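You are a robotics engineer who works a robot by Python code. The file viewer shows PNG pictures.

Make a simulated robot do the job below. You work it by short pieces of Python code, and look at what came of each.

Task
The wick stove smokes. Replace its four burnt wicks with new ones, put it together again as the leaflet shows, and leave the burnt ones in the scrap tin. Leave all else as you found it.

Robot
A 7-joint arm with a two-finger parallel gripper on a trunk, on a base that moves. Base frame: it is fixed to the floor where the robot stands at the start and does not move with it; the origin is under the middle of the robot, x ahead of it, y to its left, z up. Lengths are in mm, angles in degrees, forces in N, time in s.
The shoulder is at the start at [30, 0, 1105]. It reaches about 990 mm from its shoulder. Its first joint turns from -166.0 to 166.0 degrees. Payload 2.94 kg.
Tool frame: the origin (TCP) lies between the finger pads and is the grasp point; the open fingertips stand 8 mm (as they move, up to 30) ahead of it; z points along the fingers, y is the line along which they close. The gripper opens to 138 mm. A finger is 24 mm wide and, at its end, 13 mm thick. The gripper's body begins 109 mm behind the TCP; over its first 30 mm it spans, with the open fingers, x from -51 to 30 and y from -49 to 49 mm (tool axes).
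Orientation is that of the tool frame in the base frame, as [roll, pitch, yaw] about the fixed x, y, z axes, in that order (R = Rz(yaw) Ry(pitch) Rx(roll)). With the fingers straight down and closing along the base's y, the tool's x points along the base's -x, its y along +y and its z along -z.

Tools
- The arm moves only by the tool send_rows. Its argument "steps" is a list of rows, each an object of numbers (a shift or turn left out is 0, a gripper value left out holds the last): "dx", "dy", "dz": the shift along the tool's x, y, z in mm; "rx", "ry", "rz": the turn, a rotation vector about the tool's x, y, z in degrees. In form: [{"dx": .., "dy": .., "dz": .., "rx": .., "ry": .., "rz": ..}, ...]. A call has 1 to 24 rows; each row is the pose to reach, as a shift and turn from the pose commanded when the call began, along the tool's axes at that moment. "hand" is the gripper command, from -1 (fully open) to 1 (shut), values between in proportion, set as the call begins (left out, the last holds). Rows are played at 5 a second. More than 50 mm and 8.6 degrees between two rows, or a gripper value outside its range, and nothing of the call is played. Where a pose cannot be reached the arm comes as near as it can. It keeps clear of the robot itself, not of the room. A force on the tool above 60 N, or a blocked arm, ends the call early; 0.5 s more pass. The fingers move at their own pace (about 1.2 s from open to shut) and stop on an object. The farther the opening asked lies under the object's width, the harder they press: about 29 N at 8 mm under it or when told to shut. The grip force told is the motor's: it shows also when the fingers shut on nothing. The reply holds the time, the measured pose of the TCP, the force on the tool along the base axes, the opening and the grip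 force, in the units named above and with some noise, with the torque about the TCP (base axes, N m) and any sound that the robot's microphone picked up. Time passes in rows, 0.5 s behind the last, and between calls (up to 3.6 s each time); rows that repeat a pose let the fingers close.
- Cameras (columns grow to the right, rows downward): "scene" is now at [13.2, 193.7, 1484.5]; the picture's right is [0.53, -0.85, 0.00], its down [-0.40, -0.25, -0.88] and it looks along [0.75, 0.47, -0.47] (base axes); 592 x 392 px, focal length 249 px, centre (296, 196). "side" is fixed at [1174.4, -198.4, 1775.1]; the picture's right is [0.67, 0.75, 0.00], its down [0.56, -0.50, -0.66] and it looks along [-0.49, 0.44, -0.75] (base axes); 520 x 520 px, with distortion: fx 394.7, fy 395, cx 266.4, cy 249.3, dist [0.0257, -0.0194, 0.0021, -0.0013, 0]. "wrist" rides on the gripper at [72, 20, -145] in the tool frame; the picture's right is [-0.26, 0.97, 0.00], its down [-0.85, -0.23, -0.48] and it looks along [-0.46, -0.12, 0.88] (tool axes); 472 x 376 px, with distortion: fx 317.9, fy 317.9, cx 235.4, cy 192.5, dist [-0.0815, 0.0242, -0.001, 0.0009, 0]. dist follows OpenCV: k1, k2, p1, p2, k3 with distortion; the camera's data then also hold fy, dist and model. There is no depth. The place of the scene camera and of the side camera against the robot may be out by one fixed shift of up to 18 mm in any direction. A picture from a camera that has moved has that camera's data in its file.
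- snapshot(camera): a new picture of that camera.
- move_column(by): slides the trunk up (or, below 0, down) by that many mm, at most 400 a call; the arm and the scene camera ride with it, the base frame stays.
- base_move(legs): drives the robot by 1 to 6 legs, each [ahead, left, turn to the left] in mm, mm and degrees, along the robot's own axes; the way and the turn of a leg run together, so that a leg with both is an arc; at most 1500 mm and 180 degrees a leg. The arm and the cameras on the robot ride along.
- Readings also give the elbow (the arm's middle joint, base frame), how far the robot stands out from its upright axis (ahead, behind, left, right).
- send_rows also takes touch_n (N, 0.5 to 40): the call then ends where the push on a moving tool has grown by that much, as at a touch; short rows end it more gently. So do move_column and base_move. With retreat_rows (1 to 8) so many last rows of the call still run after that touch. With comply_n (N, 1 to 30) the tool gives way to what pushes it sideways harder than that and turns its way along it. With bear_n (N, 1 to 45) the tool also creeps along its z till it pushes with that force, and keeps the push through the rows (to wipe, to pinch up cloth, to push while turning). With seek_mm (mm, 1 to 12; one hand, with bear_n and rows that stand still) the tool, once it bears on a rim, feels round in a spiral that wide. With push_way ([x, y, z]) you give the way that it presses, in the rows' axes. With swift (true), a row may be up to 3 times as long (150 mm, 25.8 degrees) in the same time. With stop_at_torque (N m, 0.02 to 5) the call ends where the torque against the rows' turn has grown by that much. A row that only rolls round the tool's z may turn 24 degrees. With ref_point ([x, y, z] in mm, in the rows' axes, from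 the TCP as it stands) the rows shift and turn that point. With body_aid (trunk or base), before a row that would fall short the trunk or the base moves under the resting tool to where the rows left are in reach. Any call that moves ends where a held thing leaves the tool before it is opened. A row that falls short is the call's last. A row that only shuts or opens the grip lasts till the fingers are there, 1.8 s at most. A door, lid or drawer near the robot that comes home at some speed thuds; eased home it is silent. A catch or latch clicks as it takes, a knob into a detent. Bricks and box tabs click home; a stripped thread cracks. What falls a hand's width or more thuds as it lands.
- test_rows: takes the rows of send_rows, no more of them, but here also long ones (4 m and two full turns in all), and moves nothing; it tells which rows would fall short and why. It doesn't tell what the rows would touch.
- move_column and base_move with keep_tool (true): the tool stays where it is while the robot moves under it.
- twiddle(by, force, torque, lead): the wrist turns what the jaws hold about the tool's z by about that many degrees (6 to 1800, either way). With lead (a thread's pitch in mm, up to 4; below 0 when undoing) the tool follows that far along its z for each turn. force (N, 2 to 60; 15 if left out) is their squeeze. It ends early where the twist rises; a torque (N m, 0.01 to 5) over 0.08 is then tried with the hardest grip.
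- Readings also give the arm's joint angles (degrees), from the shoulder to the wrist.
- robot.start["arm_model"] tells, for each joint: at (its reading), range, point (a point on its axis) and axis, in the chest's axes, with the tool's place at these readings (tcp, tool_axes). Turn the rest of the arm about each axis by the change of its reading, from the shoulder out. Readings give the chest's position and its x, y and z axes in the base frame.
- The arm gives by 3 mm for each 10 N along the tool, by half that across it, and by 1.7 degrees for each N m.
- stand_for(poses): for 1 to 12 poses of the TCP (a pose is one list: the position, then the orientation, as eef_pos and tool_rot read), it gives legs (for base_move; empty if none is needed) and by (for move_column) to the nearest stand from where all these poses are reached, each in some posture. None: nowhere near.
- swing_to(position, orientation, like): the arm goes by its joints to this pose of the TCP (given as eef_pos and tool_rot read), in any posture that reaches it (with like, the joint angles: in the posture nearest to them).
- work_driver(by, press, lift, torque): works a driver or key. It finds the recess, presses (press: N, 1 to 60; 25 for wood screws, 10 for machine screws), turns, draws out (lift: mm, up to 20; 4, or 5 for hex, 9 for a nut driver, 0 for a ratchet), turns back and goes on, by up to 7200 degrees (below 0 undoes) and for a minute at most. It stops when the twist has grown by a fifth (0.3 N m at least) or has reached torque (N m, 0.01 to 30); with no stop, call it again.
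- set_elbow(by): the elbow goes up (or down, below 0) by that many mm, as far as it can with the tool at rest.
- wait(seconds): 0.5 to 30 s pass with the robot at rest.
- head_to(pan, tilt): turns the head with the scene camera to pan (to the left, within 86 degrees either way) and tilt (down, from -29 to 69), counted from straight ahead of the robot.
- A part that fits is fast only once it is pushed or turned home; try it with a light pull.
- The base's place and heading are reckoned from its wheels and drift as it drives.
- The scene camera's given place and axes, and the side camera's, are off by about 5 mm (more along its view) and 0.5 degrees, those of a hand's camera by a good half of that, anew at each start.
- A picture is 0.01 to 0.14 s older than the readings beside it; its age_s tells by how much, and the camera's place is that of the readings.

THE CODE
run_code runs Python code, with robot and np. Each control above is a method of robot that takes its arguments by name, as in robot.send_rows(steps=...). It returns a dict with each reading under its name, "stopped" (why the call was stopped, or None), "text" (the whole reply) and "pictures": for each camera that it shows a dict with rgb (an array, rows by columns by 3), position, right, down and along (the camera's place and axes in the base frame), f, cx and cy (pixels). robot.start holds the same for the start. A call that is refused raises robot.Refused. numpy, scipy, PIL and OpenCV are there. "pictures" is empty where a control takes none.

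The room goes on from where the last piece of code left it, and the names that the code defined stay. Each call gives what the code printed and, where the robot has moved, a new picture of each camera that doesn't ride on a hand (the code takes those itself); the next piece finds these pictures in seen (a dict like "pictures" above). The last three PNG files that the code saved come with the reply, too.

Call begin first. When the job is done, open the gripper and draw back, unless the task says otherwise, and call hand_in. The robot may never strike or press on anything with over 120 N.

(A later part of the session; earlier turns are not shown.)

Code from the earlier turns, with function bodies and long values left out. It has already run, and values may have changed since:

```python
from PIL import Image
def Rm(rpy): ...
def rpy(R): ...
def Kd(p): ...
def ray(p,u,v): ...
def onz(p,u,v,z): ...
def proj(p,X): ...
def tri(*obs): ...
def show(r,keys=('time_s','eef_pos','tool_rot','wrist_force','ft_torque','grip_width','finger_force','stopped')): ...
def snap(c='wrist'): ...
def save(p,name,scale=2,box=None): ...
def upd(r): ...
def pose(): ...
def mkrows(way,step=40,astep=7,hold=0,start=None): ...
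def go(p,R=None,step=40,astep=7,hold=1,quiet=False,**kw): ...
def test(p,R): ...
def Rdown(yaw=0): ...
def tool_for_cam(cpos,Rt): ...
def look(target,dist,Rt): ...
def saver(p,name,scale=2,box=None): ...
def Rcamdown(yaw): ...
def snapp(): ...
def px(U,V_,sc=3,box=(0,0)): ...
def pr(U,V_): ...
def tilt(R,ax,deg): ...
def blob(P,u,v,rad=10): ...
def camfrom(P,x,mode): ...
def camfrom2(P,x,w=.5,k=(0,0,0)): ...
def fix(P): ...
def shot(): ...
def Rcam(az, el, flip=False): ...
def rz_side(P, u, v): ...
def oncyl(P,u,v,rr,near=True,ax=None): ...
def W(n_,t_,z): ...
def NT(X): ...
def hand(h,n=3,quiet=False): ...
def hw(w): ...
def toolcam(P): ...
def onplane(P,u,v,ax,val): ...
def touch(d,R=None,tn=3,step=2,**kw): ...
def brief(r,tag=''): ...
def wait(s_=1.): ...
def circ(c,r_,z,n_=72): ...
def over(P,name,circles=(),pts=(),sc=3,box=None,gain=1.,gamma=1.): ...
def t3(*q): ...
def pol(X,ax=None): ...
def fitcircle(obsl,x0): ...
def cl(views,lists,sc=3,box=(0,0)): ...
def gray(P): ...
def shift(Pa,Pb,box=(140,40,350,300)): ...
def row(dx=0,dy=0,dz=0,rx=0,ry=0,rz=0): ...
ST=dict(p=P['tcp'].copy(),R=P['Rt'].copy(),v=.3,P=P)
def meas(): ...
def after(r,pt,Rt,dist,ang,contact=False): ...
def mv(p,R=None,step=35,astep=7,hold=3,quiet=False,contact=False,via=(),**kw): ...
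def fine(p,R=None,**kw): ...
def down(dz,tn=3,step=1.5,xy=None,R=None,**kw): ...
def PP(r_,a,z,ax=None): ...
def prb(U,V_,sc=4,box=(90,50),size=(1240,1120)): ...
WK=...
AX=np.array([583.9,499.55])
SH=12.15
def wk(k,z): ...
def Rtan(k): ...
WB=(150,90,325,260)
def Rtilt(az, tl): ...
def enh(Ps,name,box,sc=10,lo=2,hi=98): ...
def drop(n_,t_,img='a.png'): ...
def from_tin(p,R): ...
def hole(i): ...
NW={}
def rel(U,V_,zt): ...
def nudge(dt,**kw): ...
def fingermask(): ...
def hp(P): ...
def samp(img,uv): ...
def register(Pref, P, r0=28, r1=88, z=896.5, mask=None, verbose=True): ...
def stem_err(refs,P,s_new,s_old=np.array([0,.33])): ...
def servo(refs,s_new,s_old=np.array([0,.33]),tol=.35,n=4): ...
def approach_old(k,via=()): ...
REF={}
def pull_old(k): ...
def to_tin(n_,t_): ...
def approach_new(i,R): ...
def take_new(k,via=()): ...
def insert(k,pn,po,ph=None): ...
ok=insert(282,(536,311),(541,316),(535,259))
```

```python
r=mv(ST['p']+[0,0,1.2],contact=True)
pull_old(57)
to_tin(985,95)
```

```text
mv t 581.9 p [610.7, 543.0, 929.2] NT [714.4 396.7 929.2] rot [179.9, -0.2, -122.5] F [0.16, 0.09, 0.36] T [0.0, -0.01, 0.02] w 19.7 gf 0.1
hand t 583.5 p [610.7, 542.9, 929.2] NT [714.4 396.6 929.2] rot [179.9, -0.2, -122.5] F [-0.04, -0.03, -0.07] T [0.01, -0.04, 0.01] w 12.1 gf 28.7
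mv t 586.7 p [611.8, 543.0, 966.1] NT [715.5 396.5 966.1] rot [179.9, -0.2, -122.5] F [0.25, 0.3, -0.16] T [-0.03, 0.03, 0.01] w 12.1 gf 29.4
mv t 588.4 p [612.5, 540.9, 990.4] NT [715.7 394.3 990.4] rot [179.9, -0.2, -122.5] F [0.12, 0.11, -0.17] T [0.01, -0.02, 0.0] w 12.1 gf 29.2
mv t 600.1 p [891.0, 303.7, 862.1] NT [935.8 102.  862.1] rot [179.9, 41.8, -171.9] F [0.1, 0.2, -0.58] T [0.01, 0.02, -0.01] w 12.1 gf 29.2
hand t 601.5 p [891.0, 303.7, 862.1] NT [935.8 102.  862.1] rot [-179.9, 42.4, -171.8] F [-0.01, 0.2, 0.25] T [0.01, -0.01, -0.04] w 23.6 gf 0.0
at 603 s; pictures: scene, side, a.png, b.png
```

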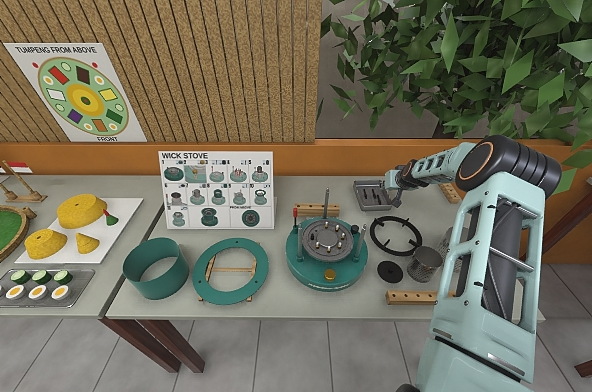

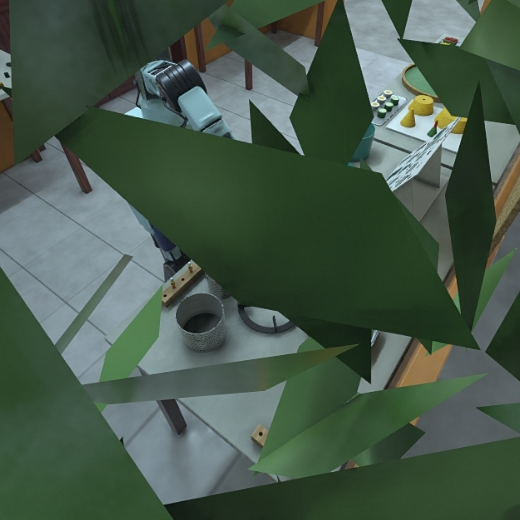

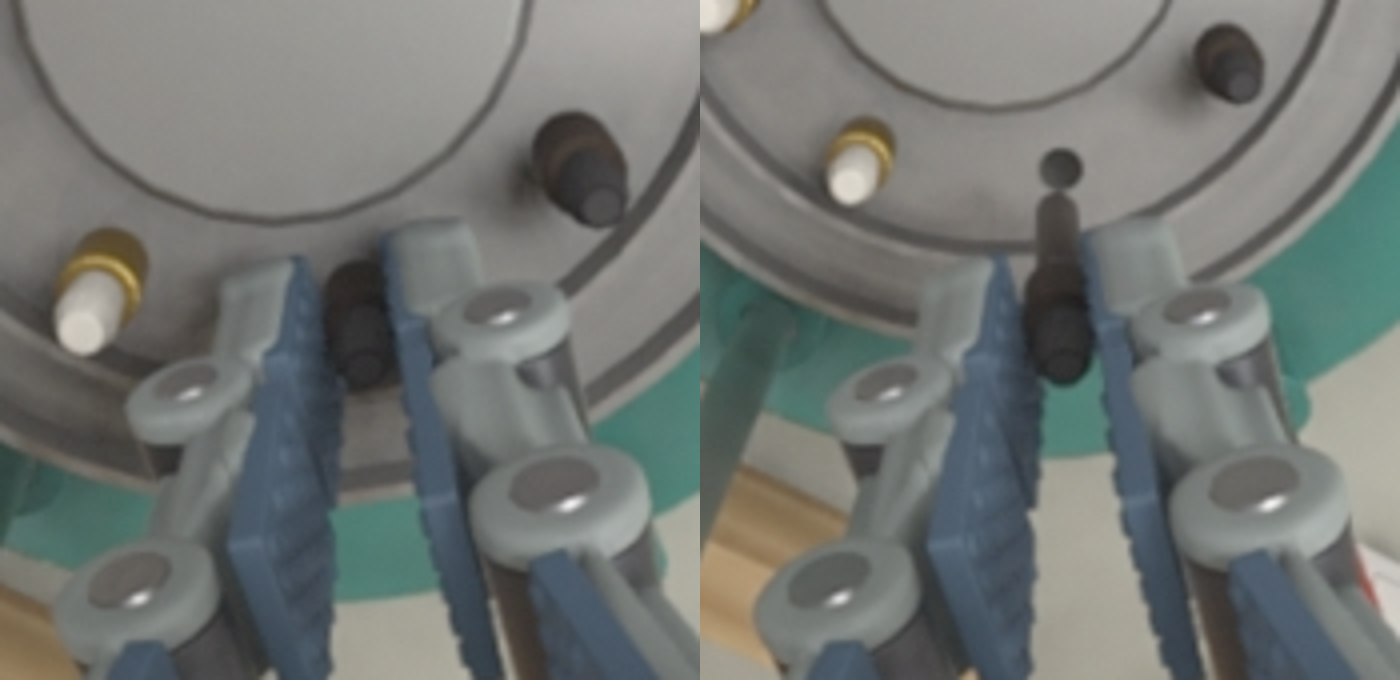

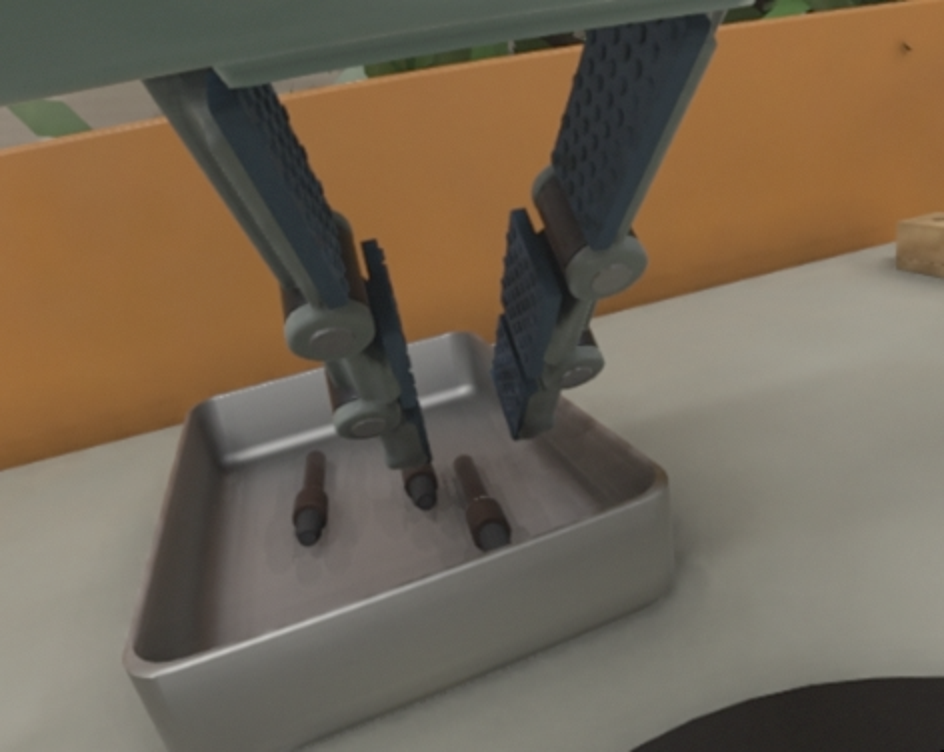

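```python
def approach_new(i,R):
    hand(hw(20),3,quiet=True)
    xy=NW[i][:2]+[1.3,1.0]
    mv(np.r_[xy,1020],R,via=[(W(720,110,1050),Rtilt(SH-4,15))],quiet=True)
    fine(np.r_[xy,915],R,step=25)
    r=down(ST['p'][2]-881.5,tn=2.5,xy=xy,step=2)
    over(shot(),'a.png',gamma=.8,sc=6,box=WB)
approach_new(3,Rdown(SH))
```

```text
fine t 610.1 p [498.8, 139.1, 914.6] NT [517.1  26.9 914.6] rot [179.9, 0.1, -167.9] F [0.04, 0.12, -0.14] T [0.01, -0.02, -0.02] w 19.3 gf 0.0
     est [497.81 138.67 914.85] blend [498.52 138.25 914.62]
mv t 614.3 p [497.1, 139.7, 881.8] NT [515.6  27.9 881.8] rot [179.9, 0.1, -167.9] F [-0.08, -0.06, -0.21] T [0.01, 0.02, 0.01] w 19.3 gf 0.1
at 614 s; pictures: scene, side, a.png
```

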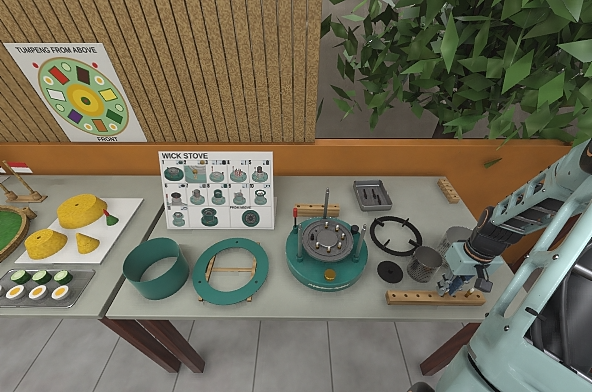

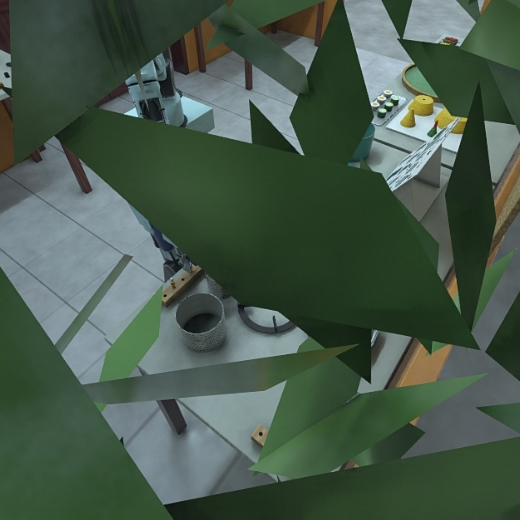

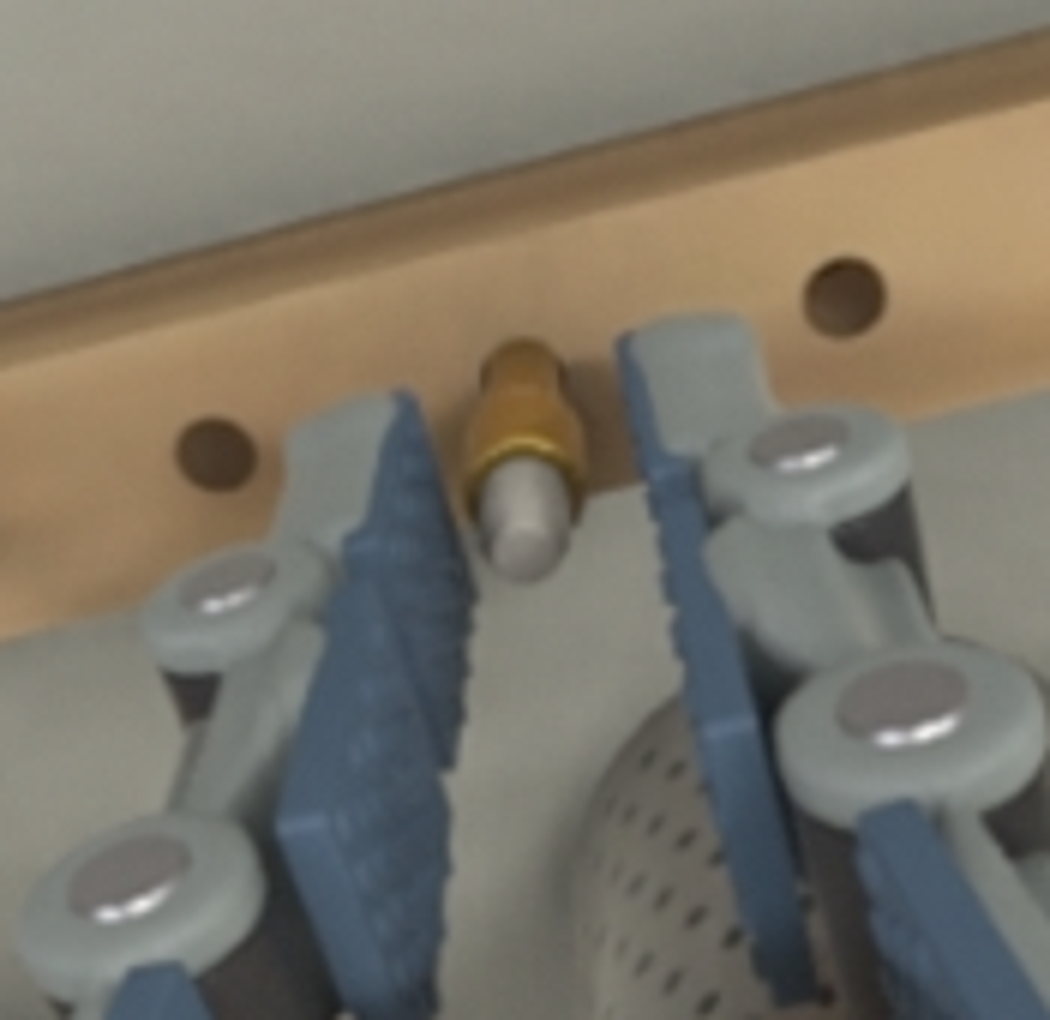

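```python
d1=rel(524,551,8.4);print(d1)
nudge([(d1[0]-.2)*.7,(d1[1]-.6)*.75,0])
over(shot(),'c.png',gamma=.8,sc=4,box=WB)
Pn=take_new(57)
```

```text
[ 0.31 -1.25  8.4 ]
hand t 616.8 p [497.2, 137.6, 881.5] NT [515.2  25.8 881.5] rot [179.9, 0.1, -167.9] F [-0.17, 0.07, -0.05] T [0.03, 0.01, -0.02] w 11.9 gf 28.9
mv t 620.4 p [498.1, 138.9, 922.0] NT [516.4  26.9 922. ] rot [179.9, 0.1, -167.9] F [-0.35, 0.06, -0.22] T [0.0, -0.03, 0.02] w 11.9 gf 28.2
fine t 628.0 p [610.1, 542.9, 988.8] NT [713.8 396.7 988.8] rot [-179.9, -0.2, -122.8] F [-0.04, 0.09, -0.14] T [0.02, -0.03, 0.02] w 11.9 gf 28.7
     est [610.95 541.8  989.38] blend [611.   542.39 988.48]
at 628 s; pictures: scene, side, c.png, a.png, b.png
```

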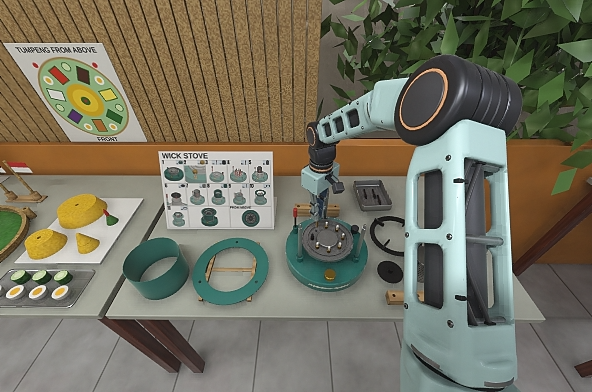

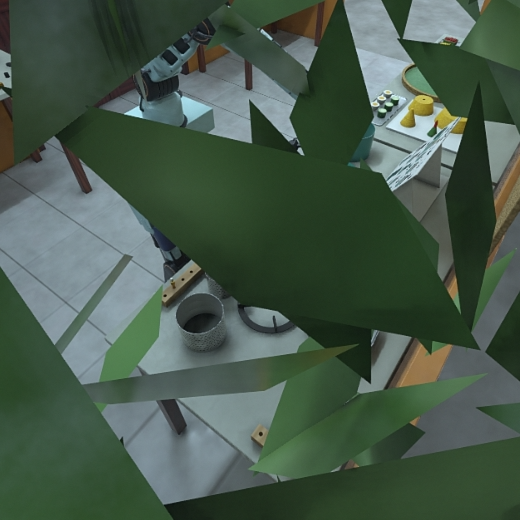

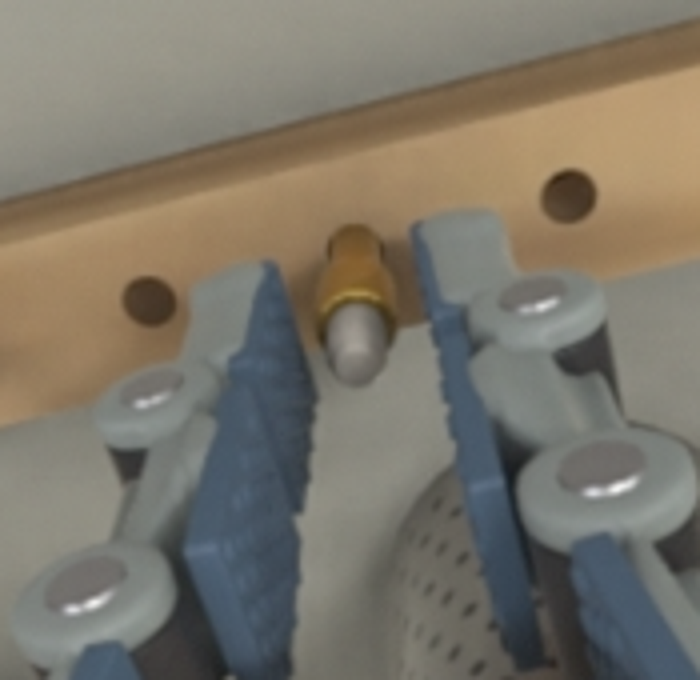

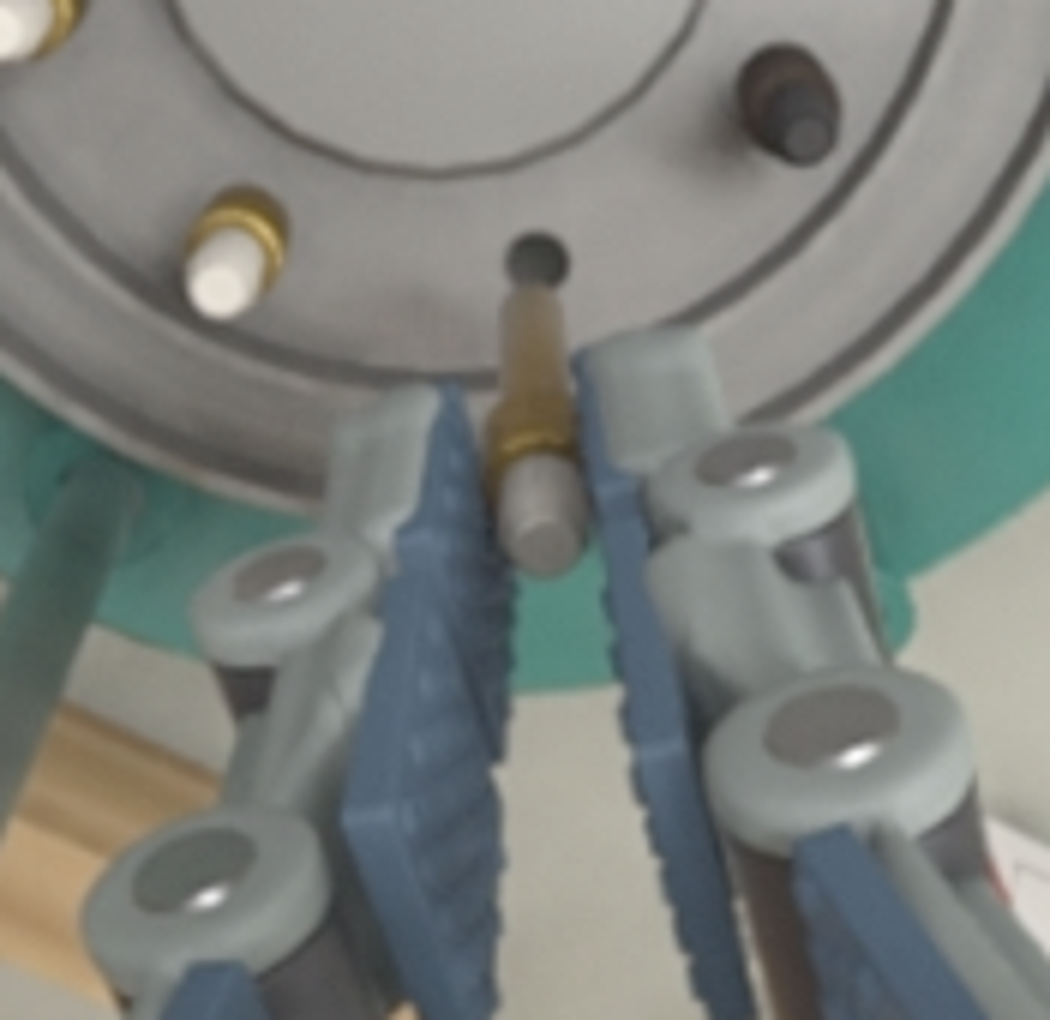

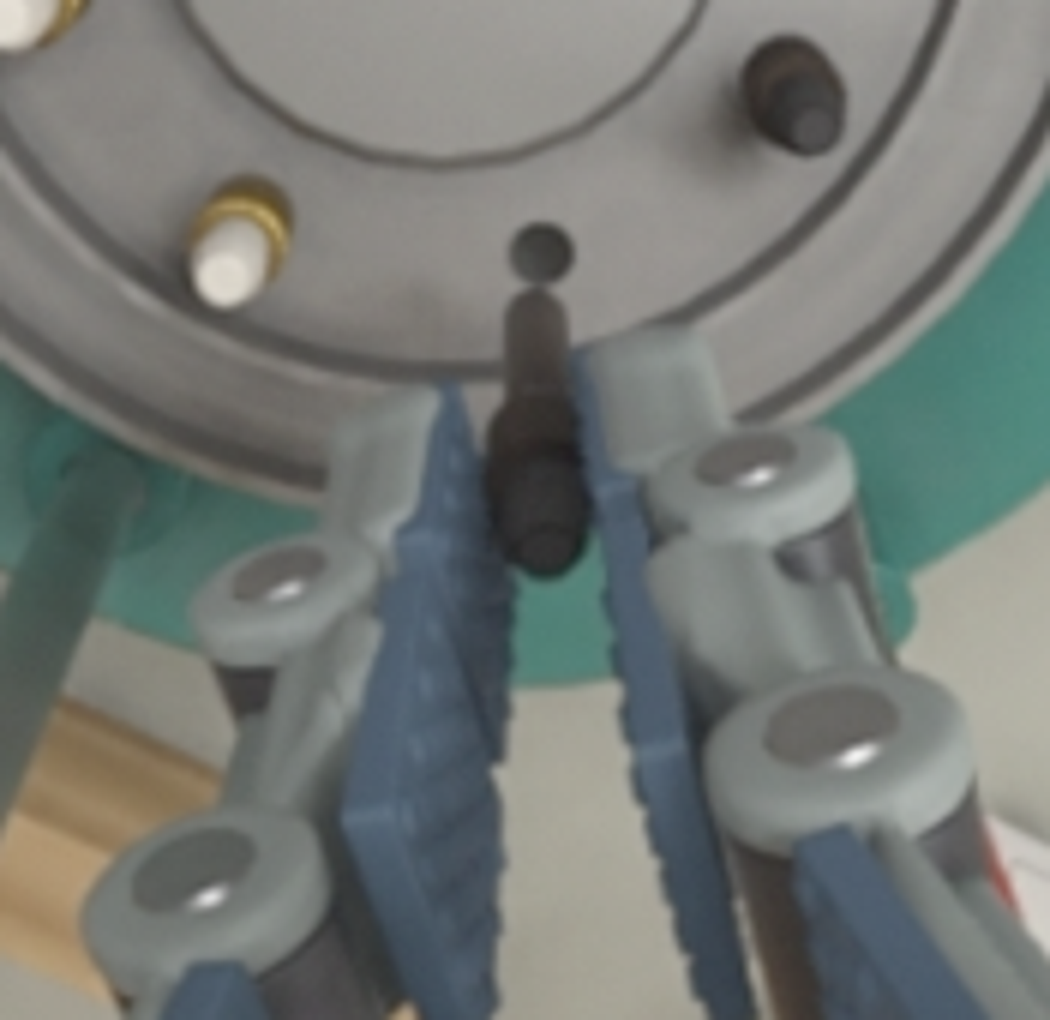

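```python
def insert(k,pn,po,ph=None,zn=75.5,zo=74.8):
    s_new=rel(*pn,zn)[:2];s_old=rel(*po,zo)[:2];refs=[REF[k][1],REF[k][2]]
    print('s',s_new,s_old)
    if ph: print('hole in tool',rel(*ph,ST['p'][2]-894.3))
    e=stem_err(refs,shot(),s_new,s_old)
    mv(np.r_[ST['p'][:2]-e*.8,975],step=4,contact=True,quiet=True)
    for i in range(3):
        e=stem_err(refs,shot(),s_new,s_old)
        if np.linalg.norm(e)<.45: break
        mv(ST['p']-np.r_[e*.6,0],contact=True,quiet=True)
    r=down(15,tn=1.8,step=.8,contact=True)
    if r['stopped']:
        over(shot(),'a.png',gamma=.7,sc=6,box=WB);stem_err(refs,shot(),s_new,s_old);return False
    r=down(ST['p'][2]-933.5,tn=3,step=2,contact=True)
    if r['stopped']:
        over(shot(),'a.png',gamma=.7,sc=6,box=WB);return False
    r=down(8,tn=3,step=.6,contact=True)
    stem_err(refs[:1],shot(),s_new,s_old)
    hand(hw(20),4,quiet=True)
    over(shot(),'a.png',gamma=.7,sc=4,box=WB)
    mv(ST['p']+[0,0,45],step=6,quiet=True)
    return True
def approach_old(k,via=()):
    R=Rtan(k)
    fine(wk(k,962),R,step=20,via=via)
    r=down(ST['p'][2]-929,tn=2.5,xy=wk(k,0)[:2],step=2)
    P=shot();over(P,'b.png',gamma=.7,sc=6,box=WB);return r
ok=insert(57,(531,309),(536,314),(537,262));print(ok)
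def Rtan(k): return Rdown({192:SH,282:SH+90,102:SH+90,57:SH+45}[k])
if ok:
    k=102
    approach_old(k,via=[(wk(k,985),Rtan(k))])
```

```text
s [-0.04 -0.68] [-0.58 -0.2 ]
hole in tool [-0.53  0.   95.08]
stem err [[-0.34, -1.01], [-0.16, -1.87]] h 21.7
stem err [[-1.34, -0.48], [-1.16, -1.35]] h 8.5
stem err [[-0.37, -0.31], [-0.19, -1.18]] h 8.4
stem err [[0.26, -0.2], [0.43, -1.07]] h 7.9
mv t 636.9 p [611.6, 543.8, 961.7] NT [715.5 397.3 961.7] rot [-179.9, -0.2, -122.8] F [0.1, -0.12, -0.31] T [-0.01, -0.01, -0.01] w 11.9 gf 29.2
mv t 640.5 p [611.5, 543.9, 935.6] NT [715.4 397.4 935.6] rot [179.7, 0.2, -122.8] F [0.09, 0.11, 0.1] T [0.02, 0.0, 0.0] w 11.9 gf 29.0
mv t 644.0 p [610.9, 543.3, 929.2] NT [714.7 397.  929.2] rot [179.8, 0.2, -122.8] F [1.0, -0.1, 1.2] T [-0.04, 0.0, -0.01] w 11.9 gf 29.0
   > stopped in row 15: the force on the tool changed by as much as was asked; the commanded pose now lies on the row's line, as far along as the tool got
stem err [[0.24, 0.83]] h -40.3
True
fine t 650.9 p [571.9, 548.9, 963.4] NT [677.9 410.9 963.4] rot [179.8, 0.0, -77.9] F [0.13, -0.22, 0.03] T [0.0, -0.02, 0.01] w 19.9 gf 0.0
     est [573.27 548.48 962.35] blend [573.04 548.9  962.92]
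mv t 655.1 p [573.7, 548.5, 929.2] NT [679.5 410.1 929.2] rot [179.9, 0.0, -77.8] F [0.11, 0.0, 0.01] T [-0.01, 0.05, 0.03] w 19.9 gf 0.1
at 655 s; pictures: scene, side, a.png, b.png
```

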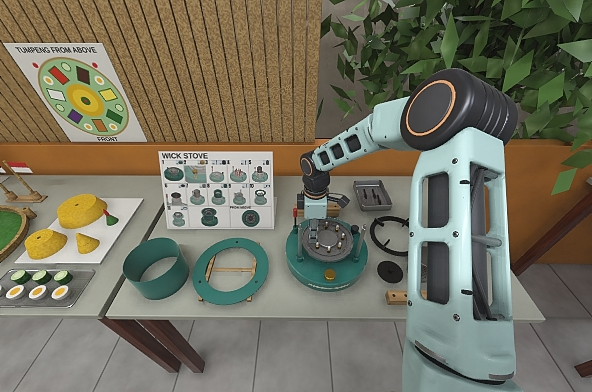

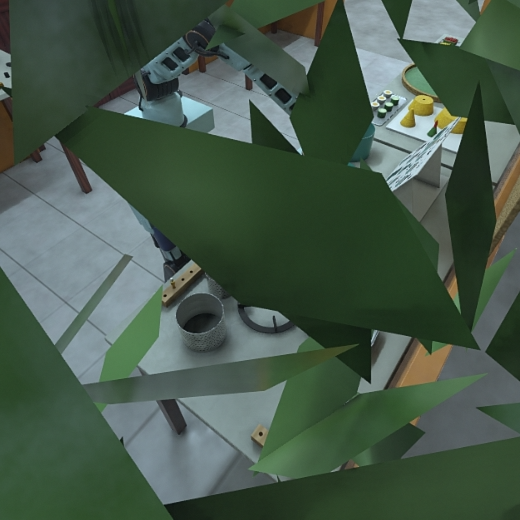

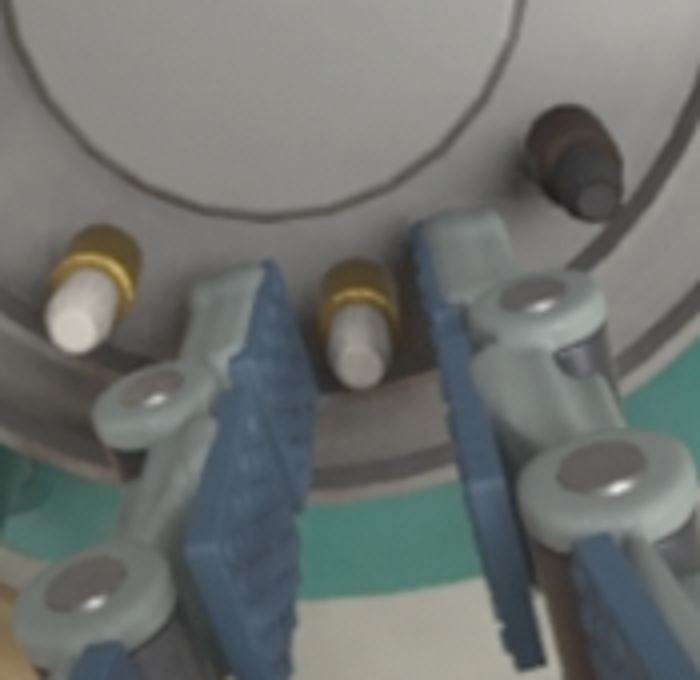

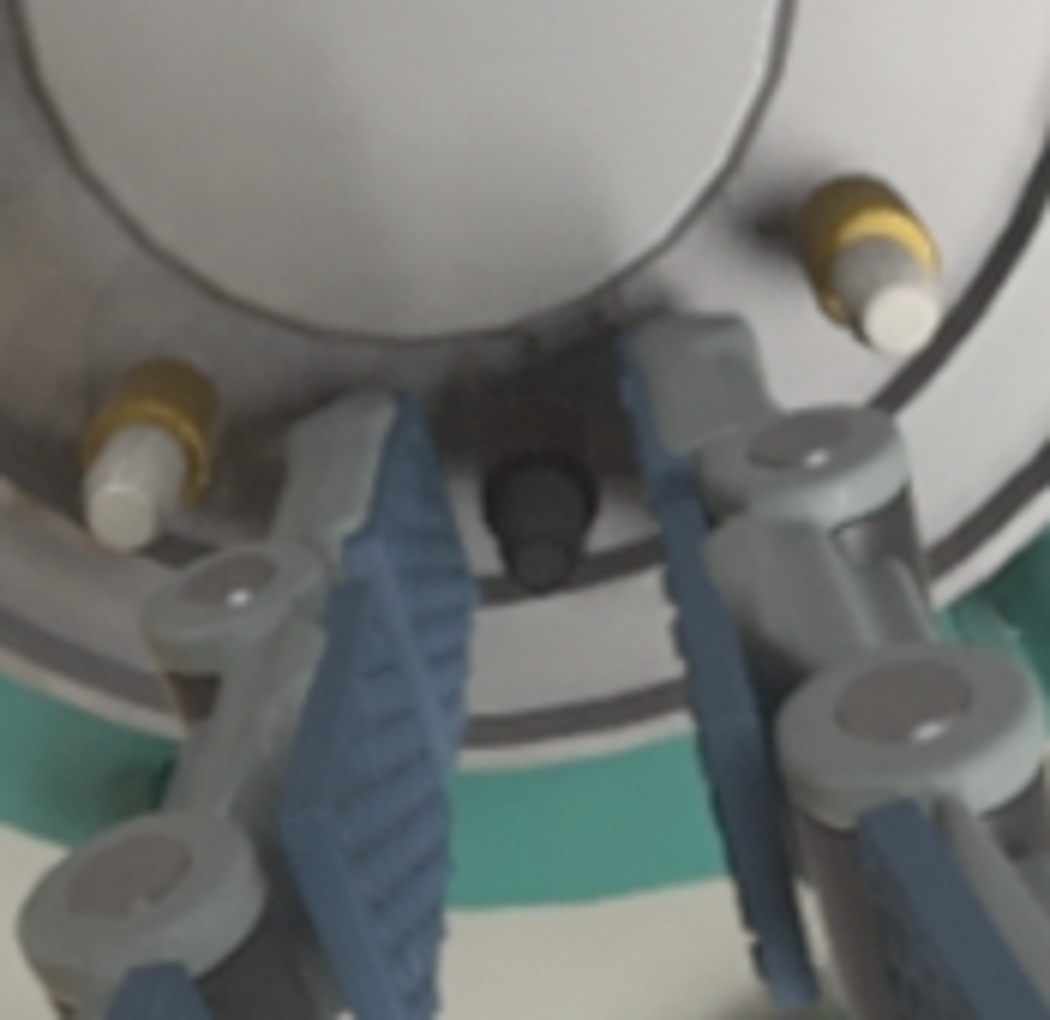

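```python
pull_old(102)
Image.open('a.png').save('c.png')
to_tin(980,133)
Image.open('c.png').save('c2.png');Image.open('b.png').save('b2.png')
approach_new(1,Rdown(SH))
```

```text
hand t 656.7 p [573.6, 548.5, 929.2] NT [679.4 410.2 929.2] rot [-179.7, 0.0, -77.7] F [-0.01, -0.07, -0.05] T [0.0, 0.01, 0.02] w 11.9 gf 28.5
mv t 659.9 p [573.0, 549.9, 964.4] NT [679.2 411.7 964.4] rot [-179.8, 0.0, -77.9] F [0.06, -0.67, -0.33] T [0.02, 0.0, 0.05] w 11.9 gf 28.8
mv t 661.6 p [573.3, 548.4, 989.1] NT [679.1 410.1 989.1] rot [-179.8, 0.0, -77.7] F [-0.05, -0.06, -0.55] T [-0.03, 0.03, -0.02] w 11.9 gf 28.9
mv t 675.1 p [877.4, 338.8, 862.6] NT [930.2 139.2 862.6] rot [-179.7, 41.8, -171.3] F [-0.24, -0.13, -0.08] T [0.01, -0.03, 0.02] w 11.9 gf 28.7
hand t 676.5 p [877.4, 338.8, 862.6] NT [930.2 139.2 862.6] rot [-179.7, 41.8, -171.3] F [0.12, 0.08, -0.16] T [-0.03, 0.0, 0.02] w 23.7 gf 0.0
fine t 685.3 p [511.7, 69.5, 915.8] NT [514.5 -43.8 915.8] rot [-180.0, 0.1, -168.0] F [0.63, 0.07, 0.08] T [0.02, 0.0, 0.02] w 19.5 gf 0.1
     est [511.93  69.11 915.17] blend [511.79  69.28 915.45]
mv t 689.5 p [511.3, 68.6, 881.3] NT [514.  -44.6 881.3] rot [-180.0, 0.1, -167.9] F [-0.33, 0.26, 0.56] T [0.03, -0.01, -0.01] w 19.5 gf 0.1
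at 690 s; pictures: scene, side, c2.png, b2.png, a.png
```

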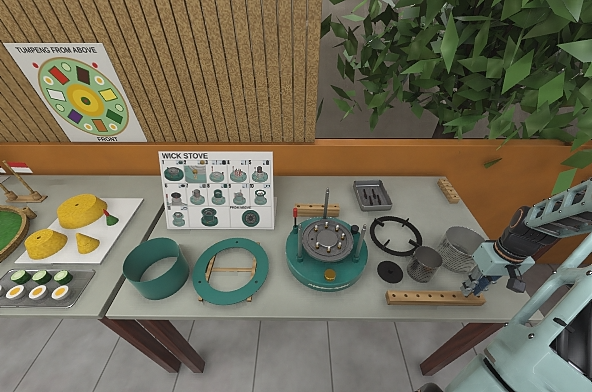

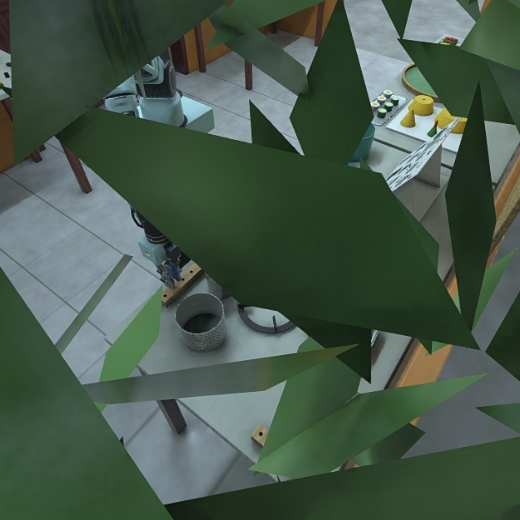

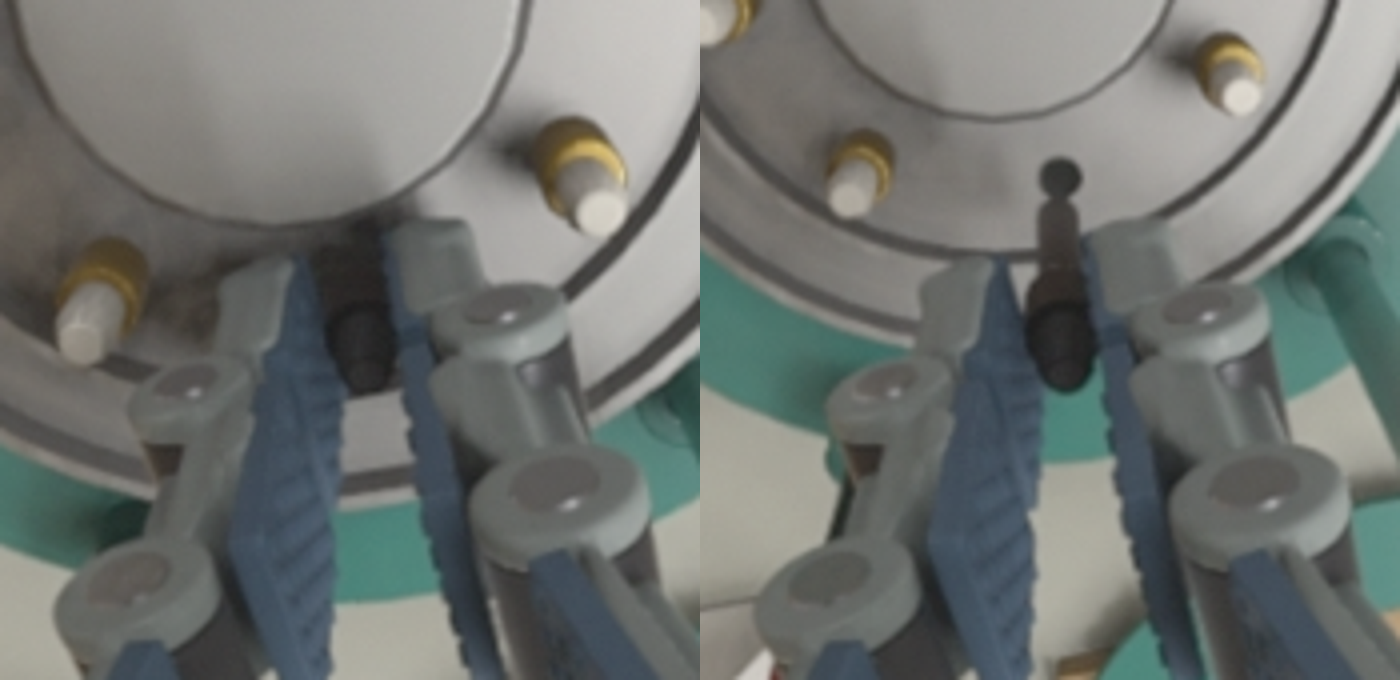

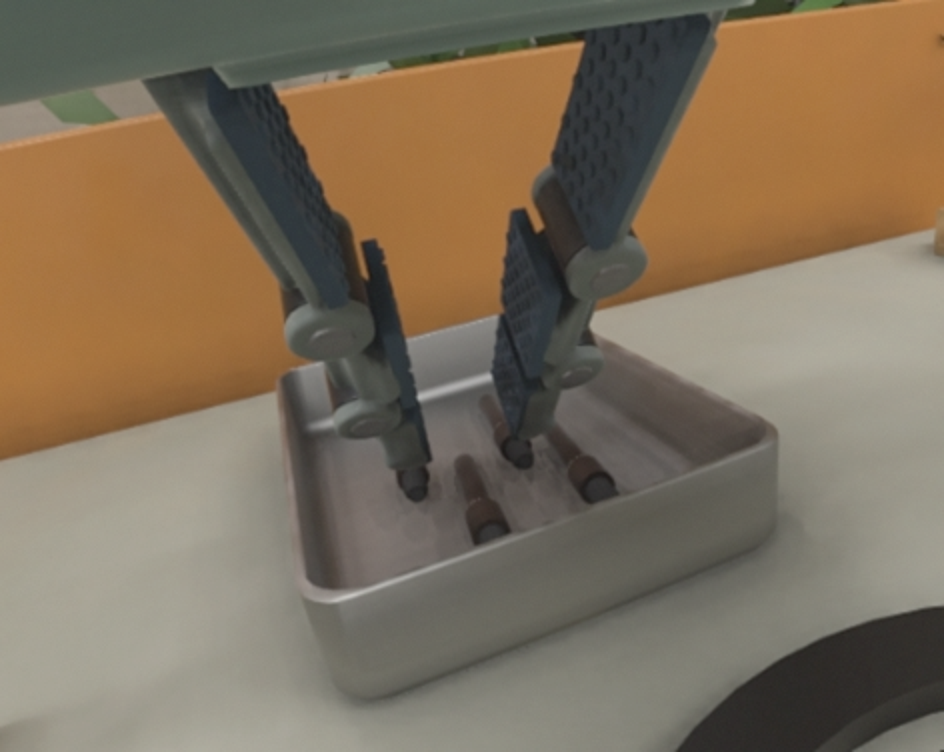

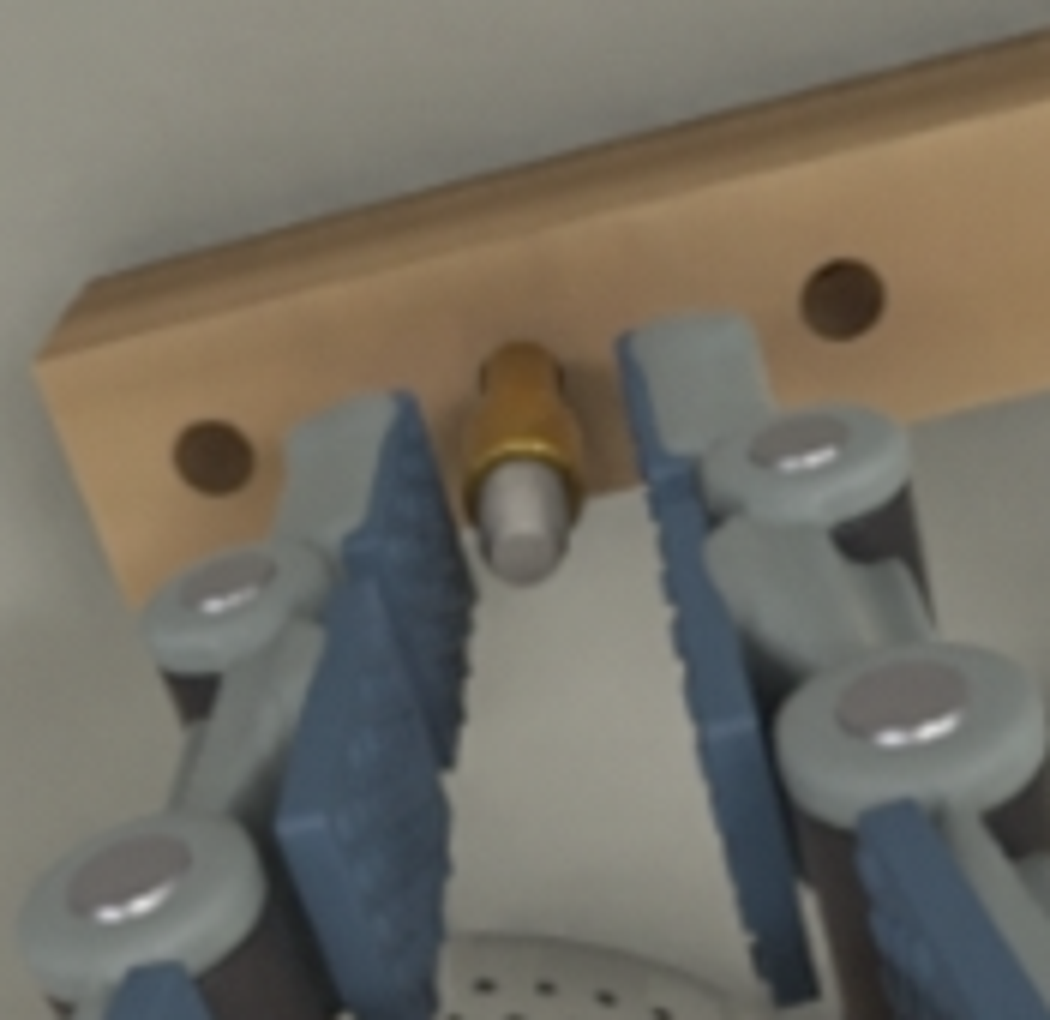

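```python
d1=rel(522,554,8.4);print(d1)
nudge([(d1[0]-.2)*.7,(d1[1]-.6),0])
Pn=take_new(102)
```

```text
[ 0.06 -1.5   8.4 ]
hand t 692.0 p [511.9, 67.5, 881.6] NT [514.3 -45.8 881.6] rot [-180.0, 0.1, -168.0] F [0.06, -0.11, -0.12] T [0.0, -0.02, 0.0] w 11.8 gf 28.6
mv t 695.6 p [513.6, 65.0, 922.0] NT [515.4 -48.6 922. ] rot [-180.0, 0.1, -168.0] F [0.06, -0.17, 0.09] T [0.0, 0.04, 0.0] w 11.8 gf 28.7
fine t 703.4 p [573.5, 546.6, 989.9] NT [678.9 408.3 989.9] rot [179.8, -0.3, -77.9] F [0.01, 0.06, -0.11] T [0.01, 0.03, 0.03] w 11.8 gf 28.5
     est [573.31 547.87 989.84] blend [573.15 547.34 989.61]
at 703 s; pictures: scene, side, a.png, b.png
```

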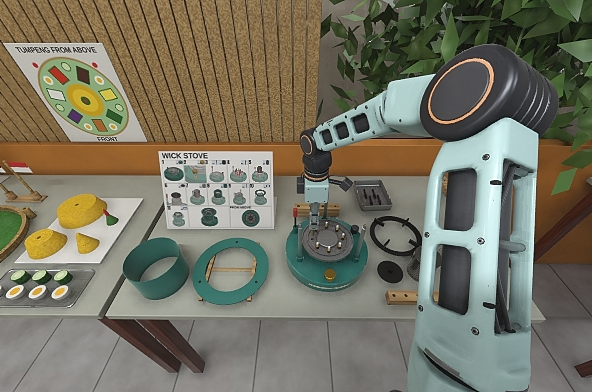

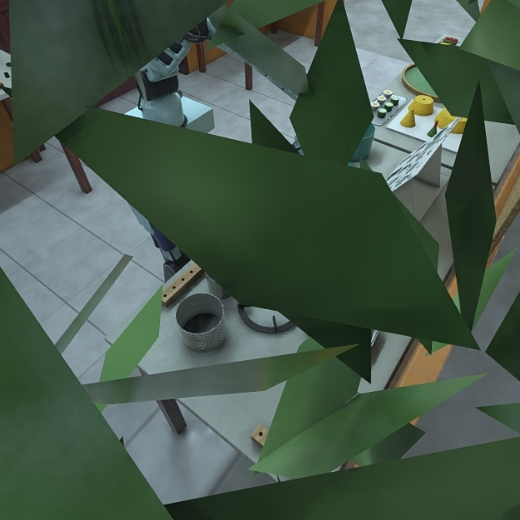

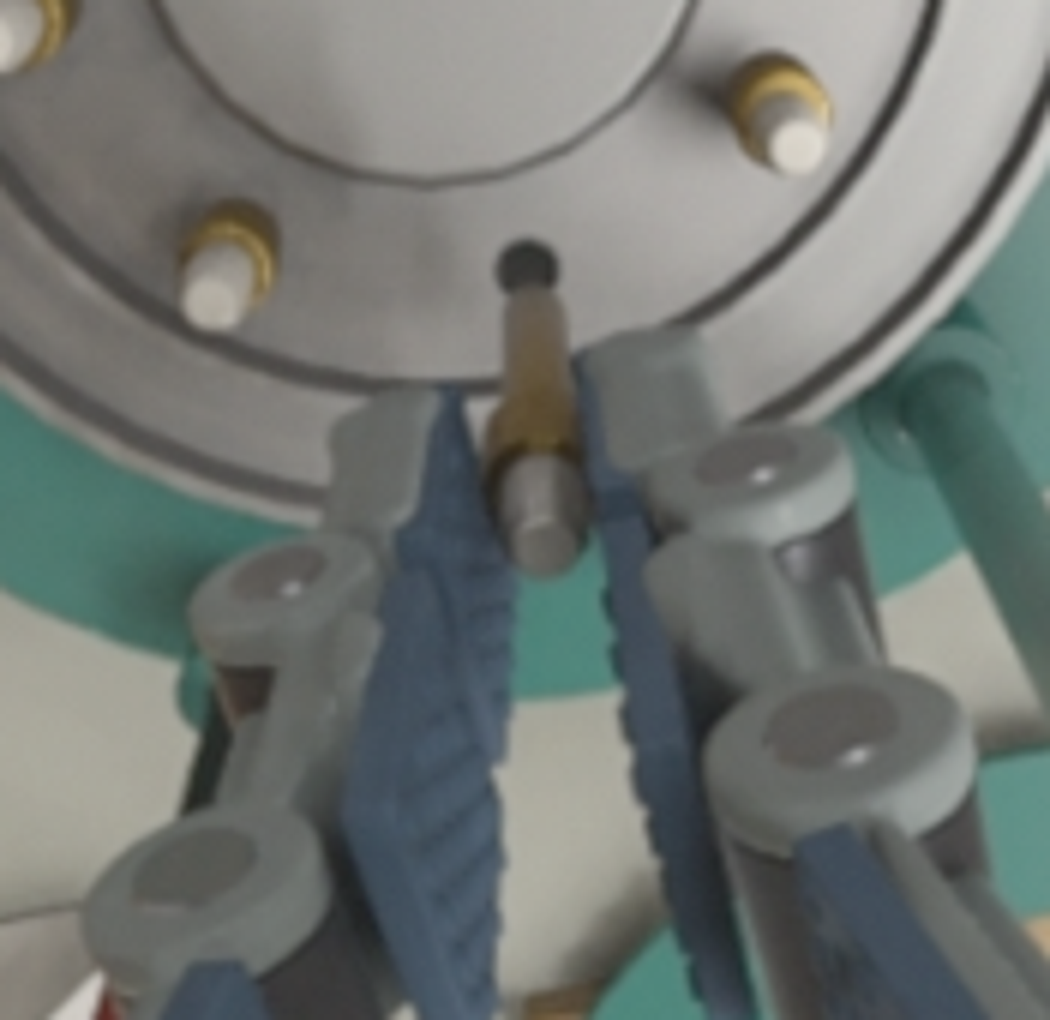

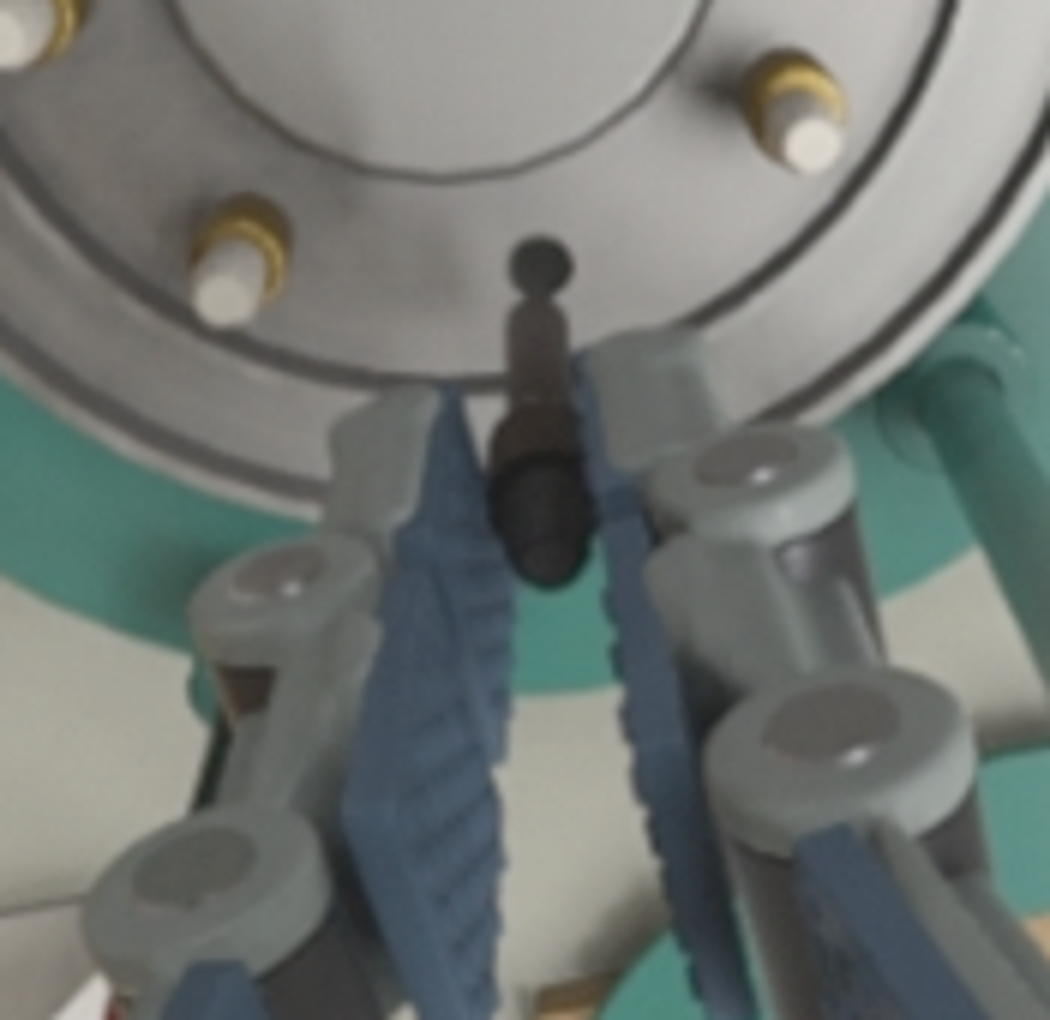

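```python
ok=insert(102,(534,309),(538,321),(528,268),zo=75.2);print(ok)
if ok:
    mv(np.r_[AX,1090],Rdown(60),via=[(ST['p']*[1,1,0]+[0,0,1090],None)],quiet=True)
    hand(-1,4,quiet=True)
    V7=[]
    R=Rdown(27);mv(look(np.r_[AX,905],355,R),R,hold=4,quiet=True);V7.append(shot())
    over(V7[-1],'b.png',pts=[wk(k,921) for k in WK],gamma=.7,sc=6,box=(150,105,325,275))
    R=Rcam(38,22);pv=look([584,499,945],330,R);mv(pv,R,via=[(W(520,280,1110),Rdown(35))],hold=4);V7.append(shot())
    over(V7[-1],None,pts=[wk(k,921.5) for k in WK],gamma=.7,sc=6,box=(140,100,335,215)).rotate(180).save('c.png')
```

```text
s [-0.14 -0.33] [-1.65 -0.22]
hole in tool [-1.16 -1.39 95.54]
stem err [[-0.74, -2.2], [-1.28, -2.2]] h 22.9
stem err [[0.6, -0.56], [0.05, -0.57]] h 9.1
stem err [[0.51, -0.58], [-0.04, -0.59]] h 9.1
stem err [[0.5, -0.56], [-0.05, -0.56]] h 9.1
mv t 712.2 p [572.9, 550.1, 961.7] NT [679.1 411.9 961.7] rot [179.8, -0.3, -77.9] F [0.39, -0.05, -0.24] T [-0.01, 0.0, 0.0] w 11.8 gf 29.1
mv t 715.8 p [572.9, 549.2, 934.9] NT [678.9 411.  934.9] rot [179.7, -0.3, -77.9] F [0.08, -0.16, 0.12] T [-0.03, -0.01, 0.01] w 11.8 gf 28.6
mv t 719.4 p [571.5, 551.8, 928.4] NT [678.1 413.8 928.4] rot [179.9, -0.3, -77.9] F [0.85, 0.1, 1.69] T [0.01, -0.09, 0.03] w 11.8 gf 29.2
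stem err [[-0.15, 0.36]] h -39.8
True
mv t 732.2 p [458.4, 399.8, 1026.6] NT [ 534.6  290.2 1026.6] rot [-172.4, 30.1, -128.8] F [0.9, -0.1, 0.1] T [0.0, -0.02, -0.03] w 137.9 gf 0.1
   > out of reach, approached as far as the arm can: row 10 (row 10: joint 4 at its end (1 is at the shoulder); short by 8.0 mm and 3.0 degrees)
at 732 s; pictures: scene, side, a.png, b.png, c.png
```

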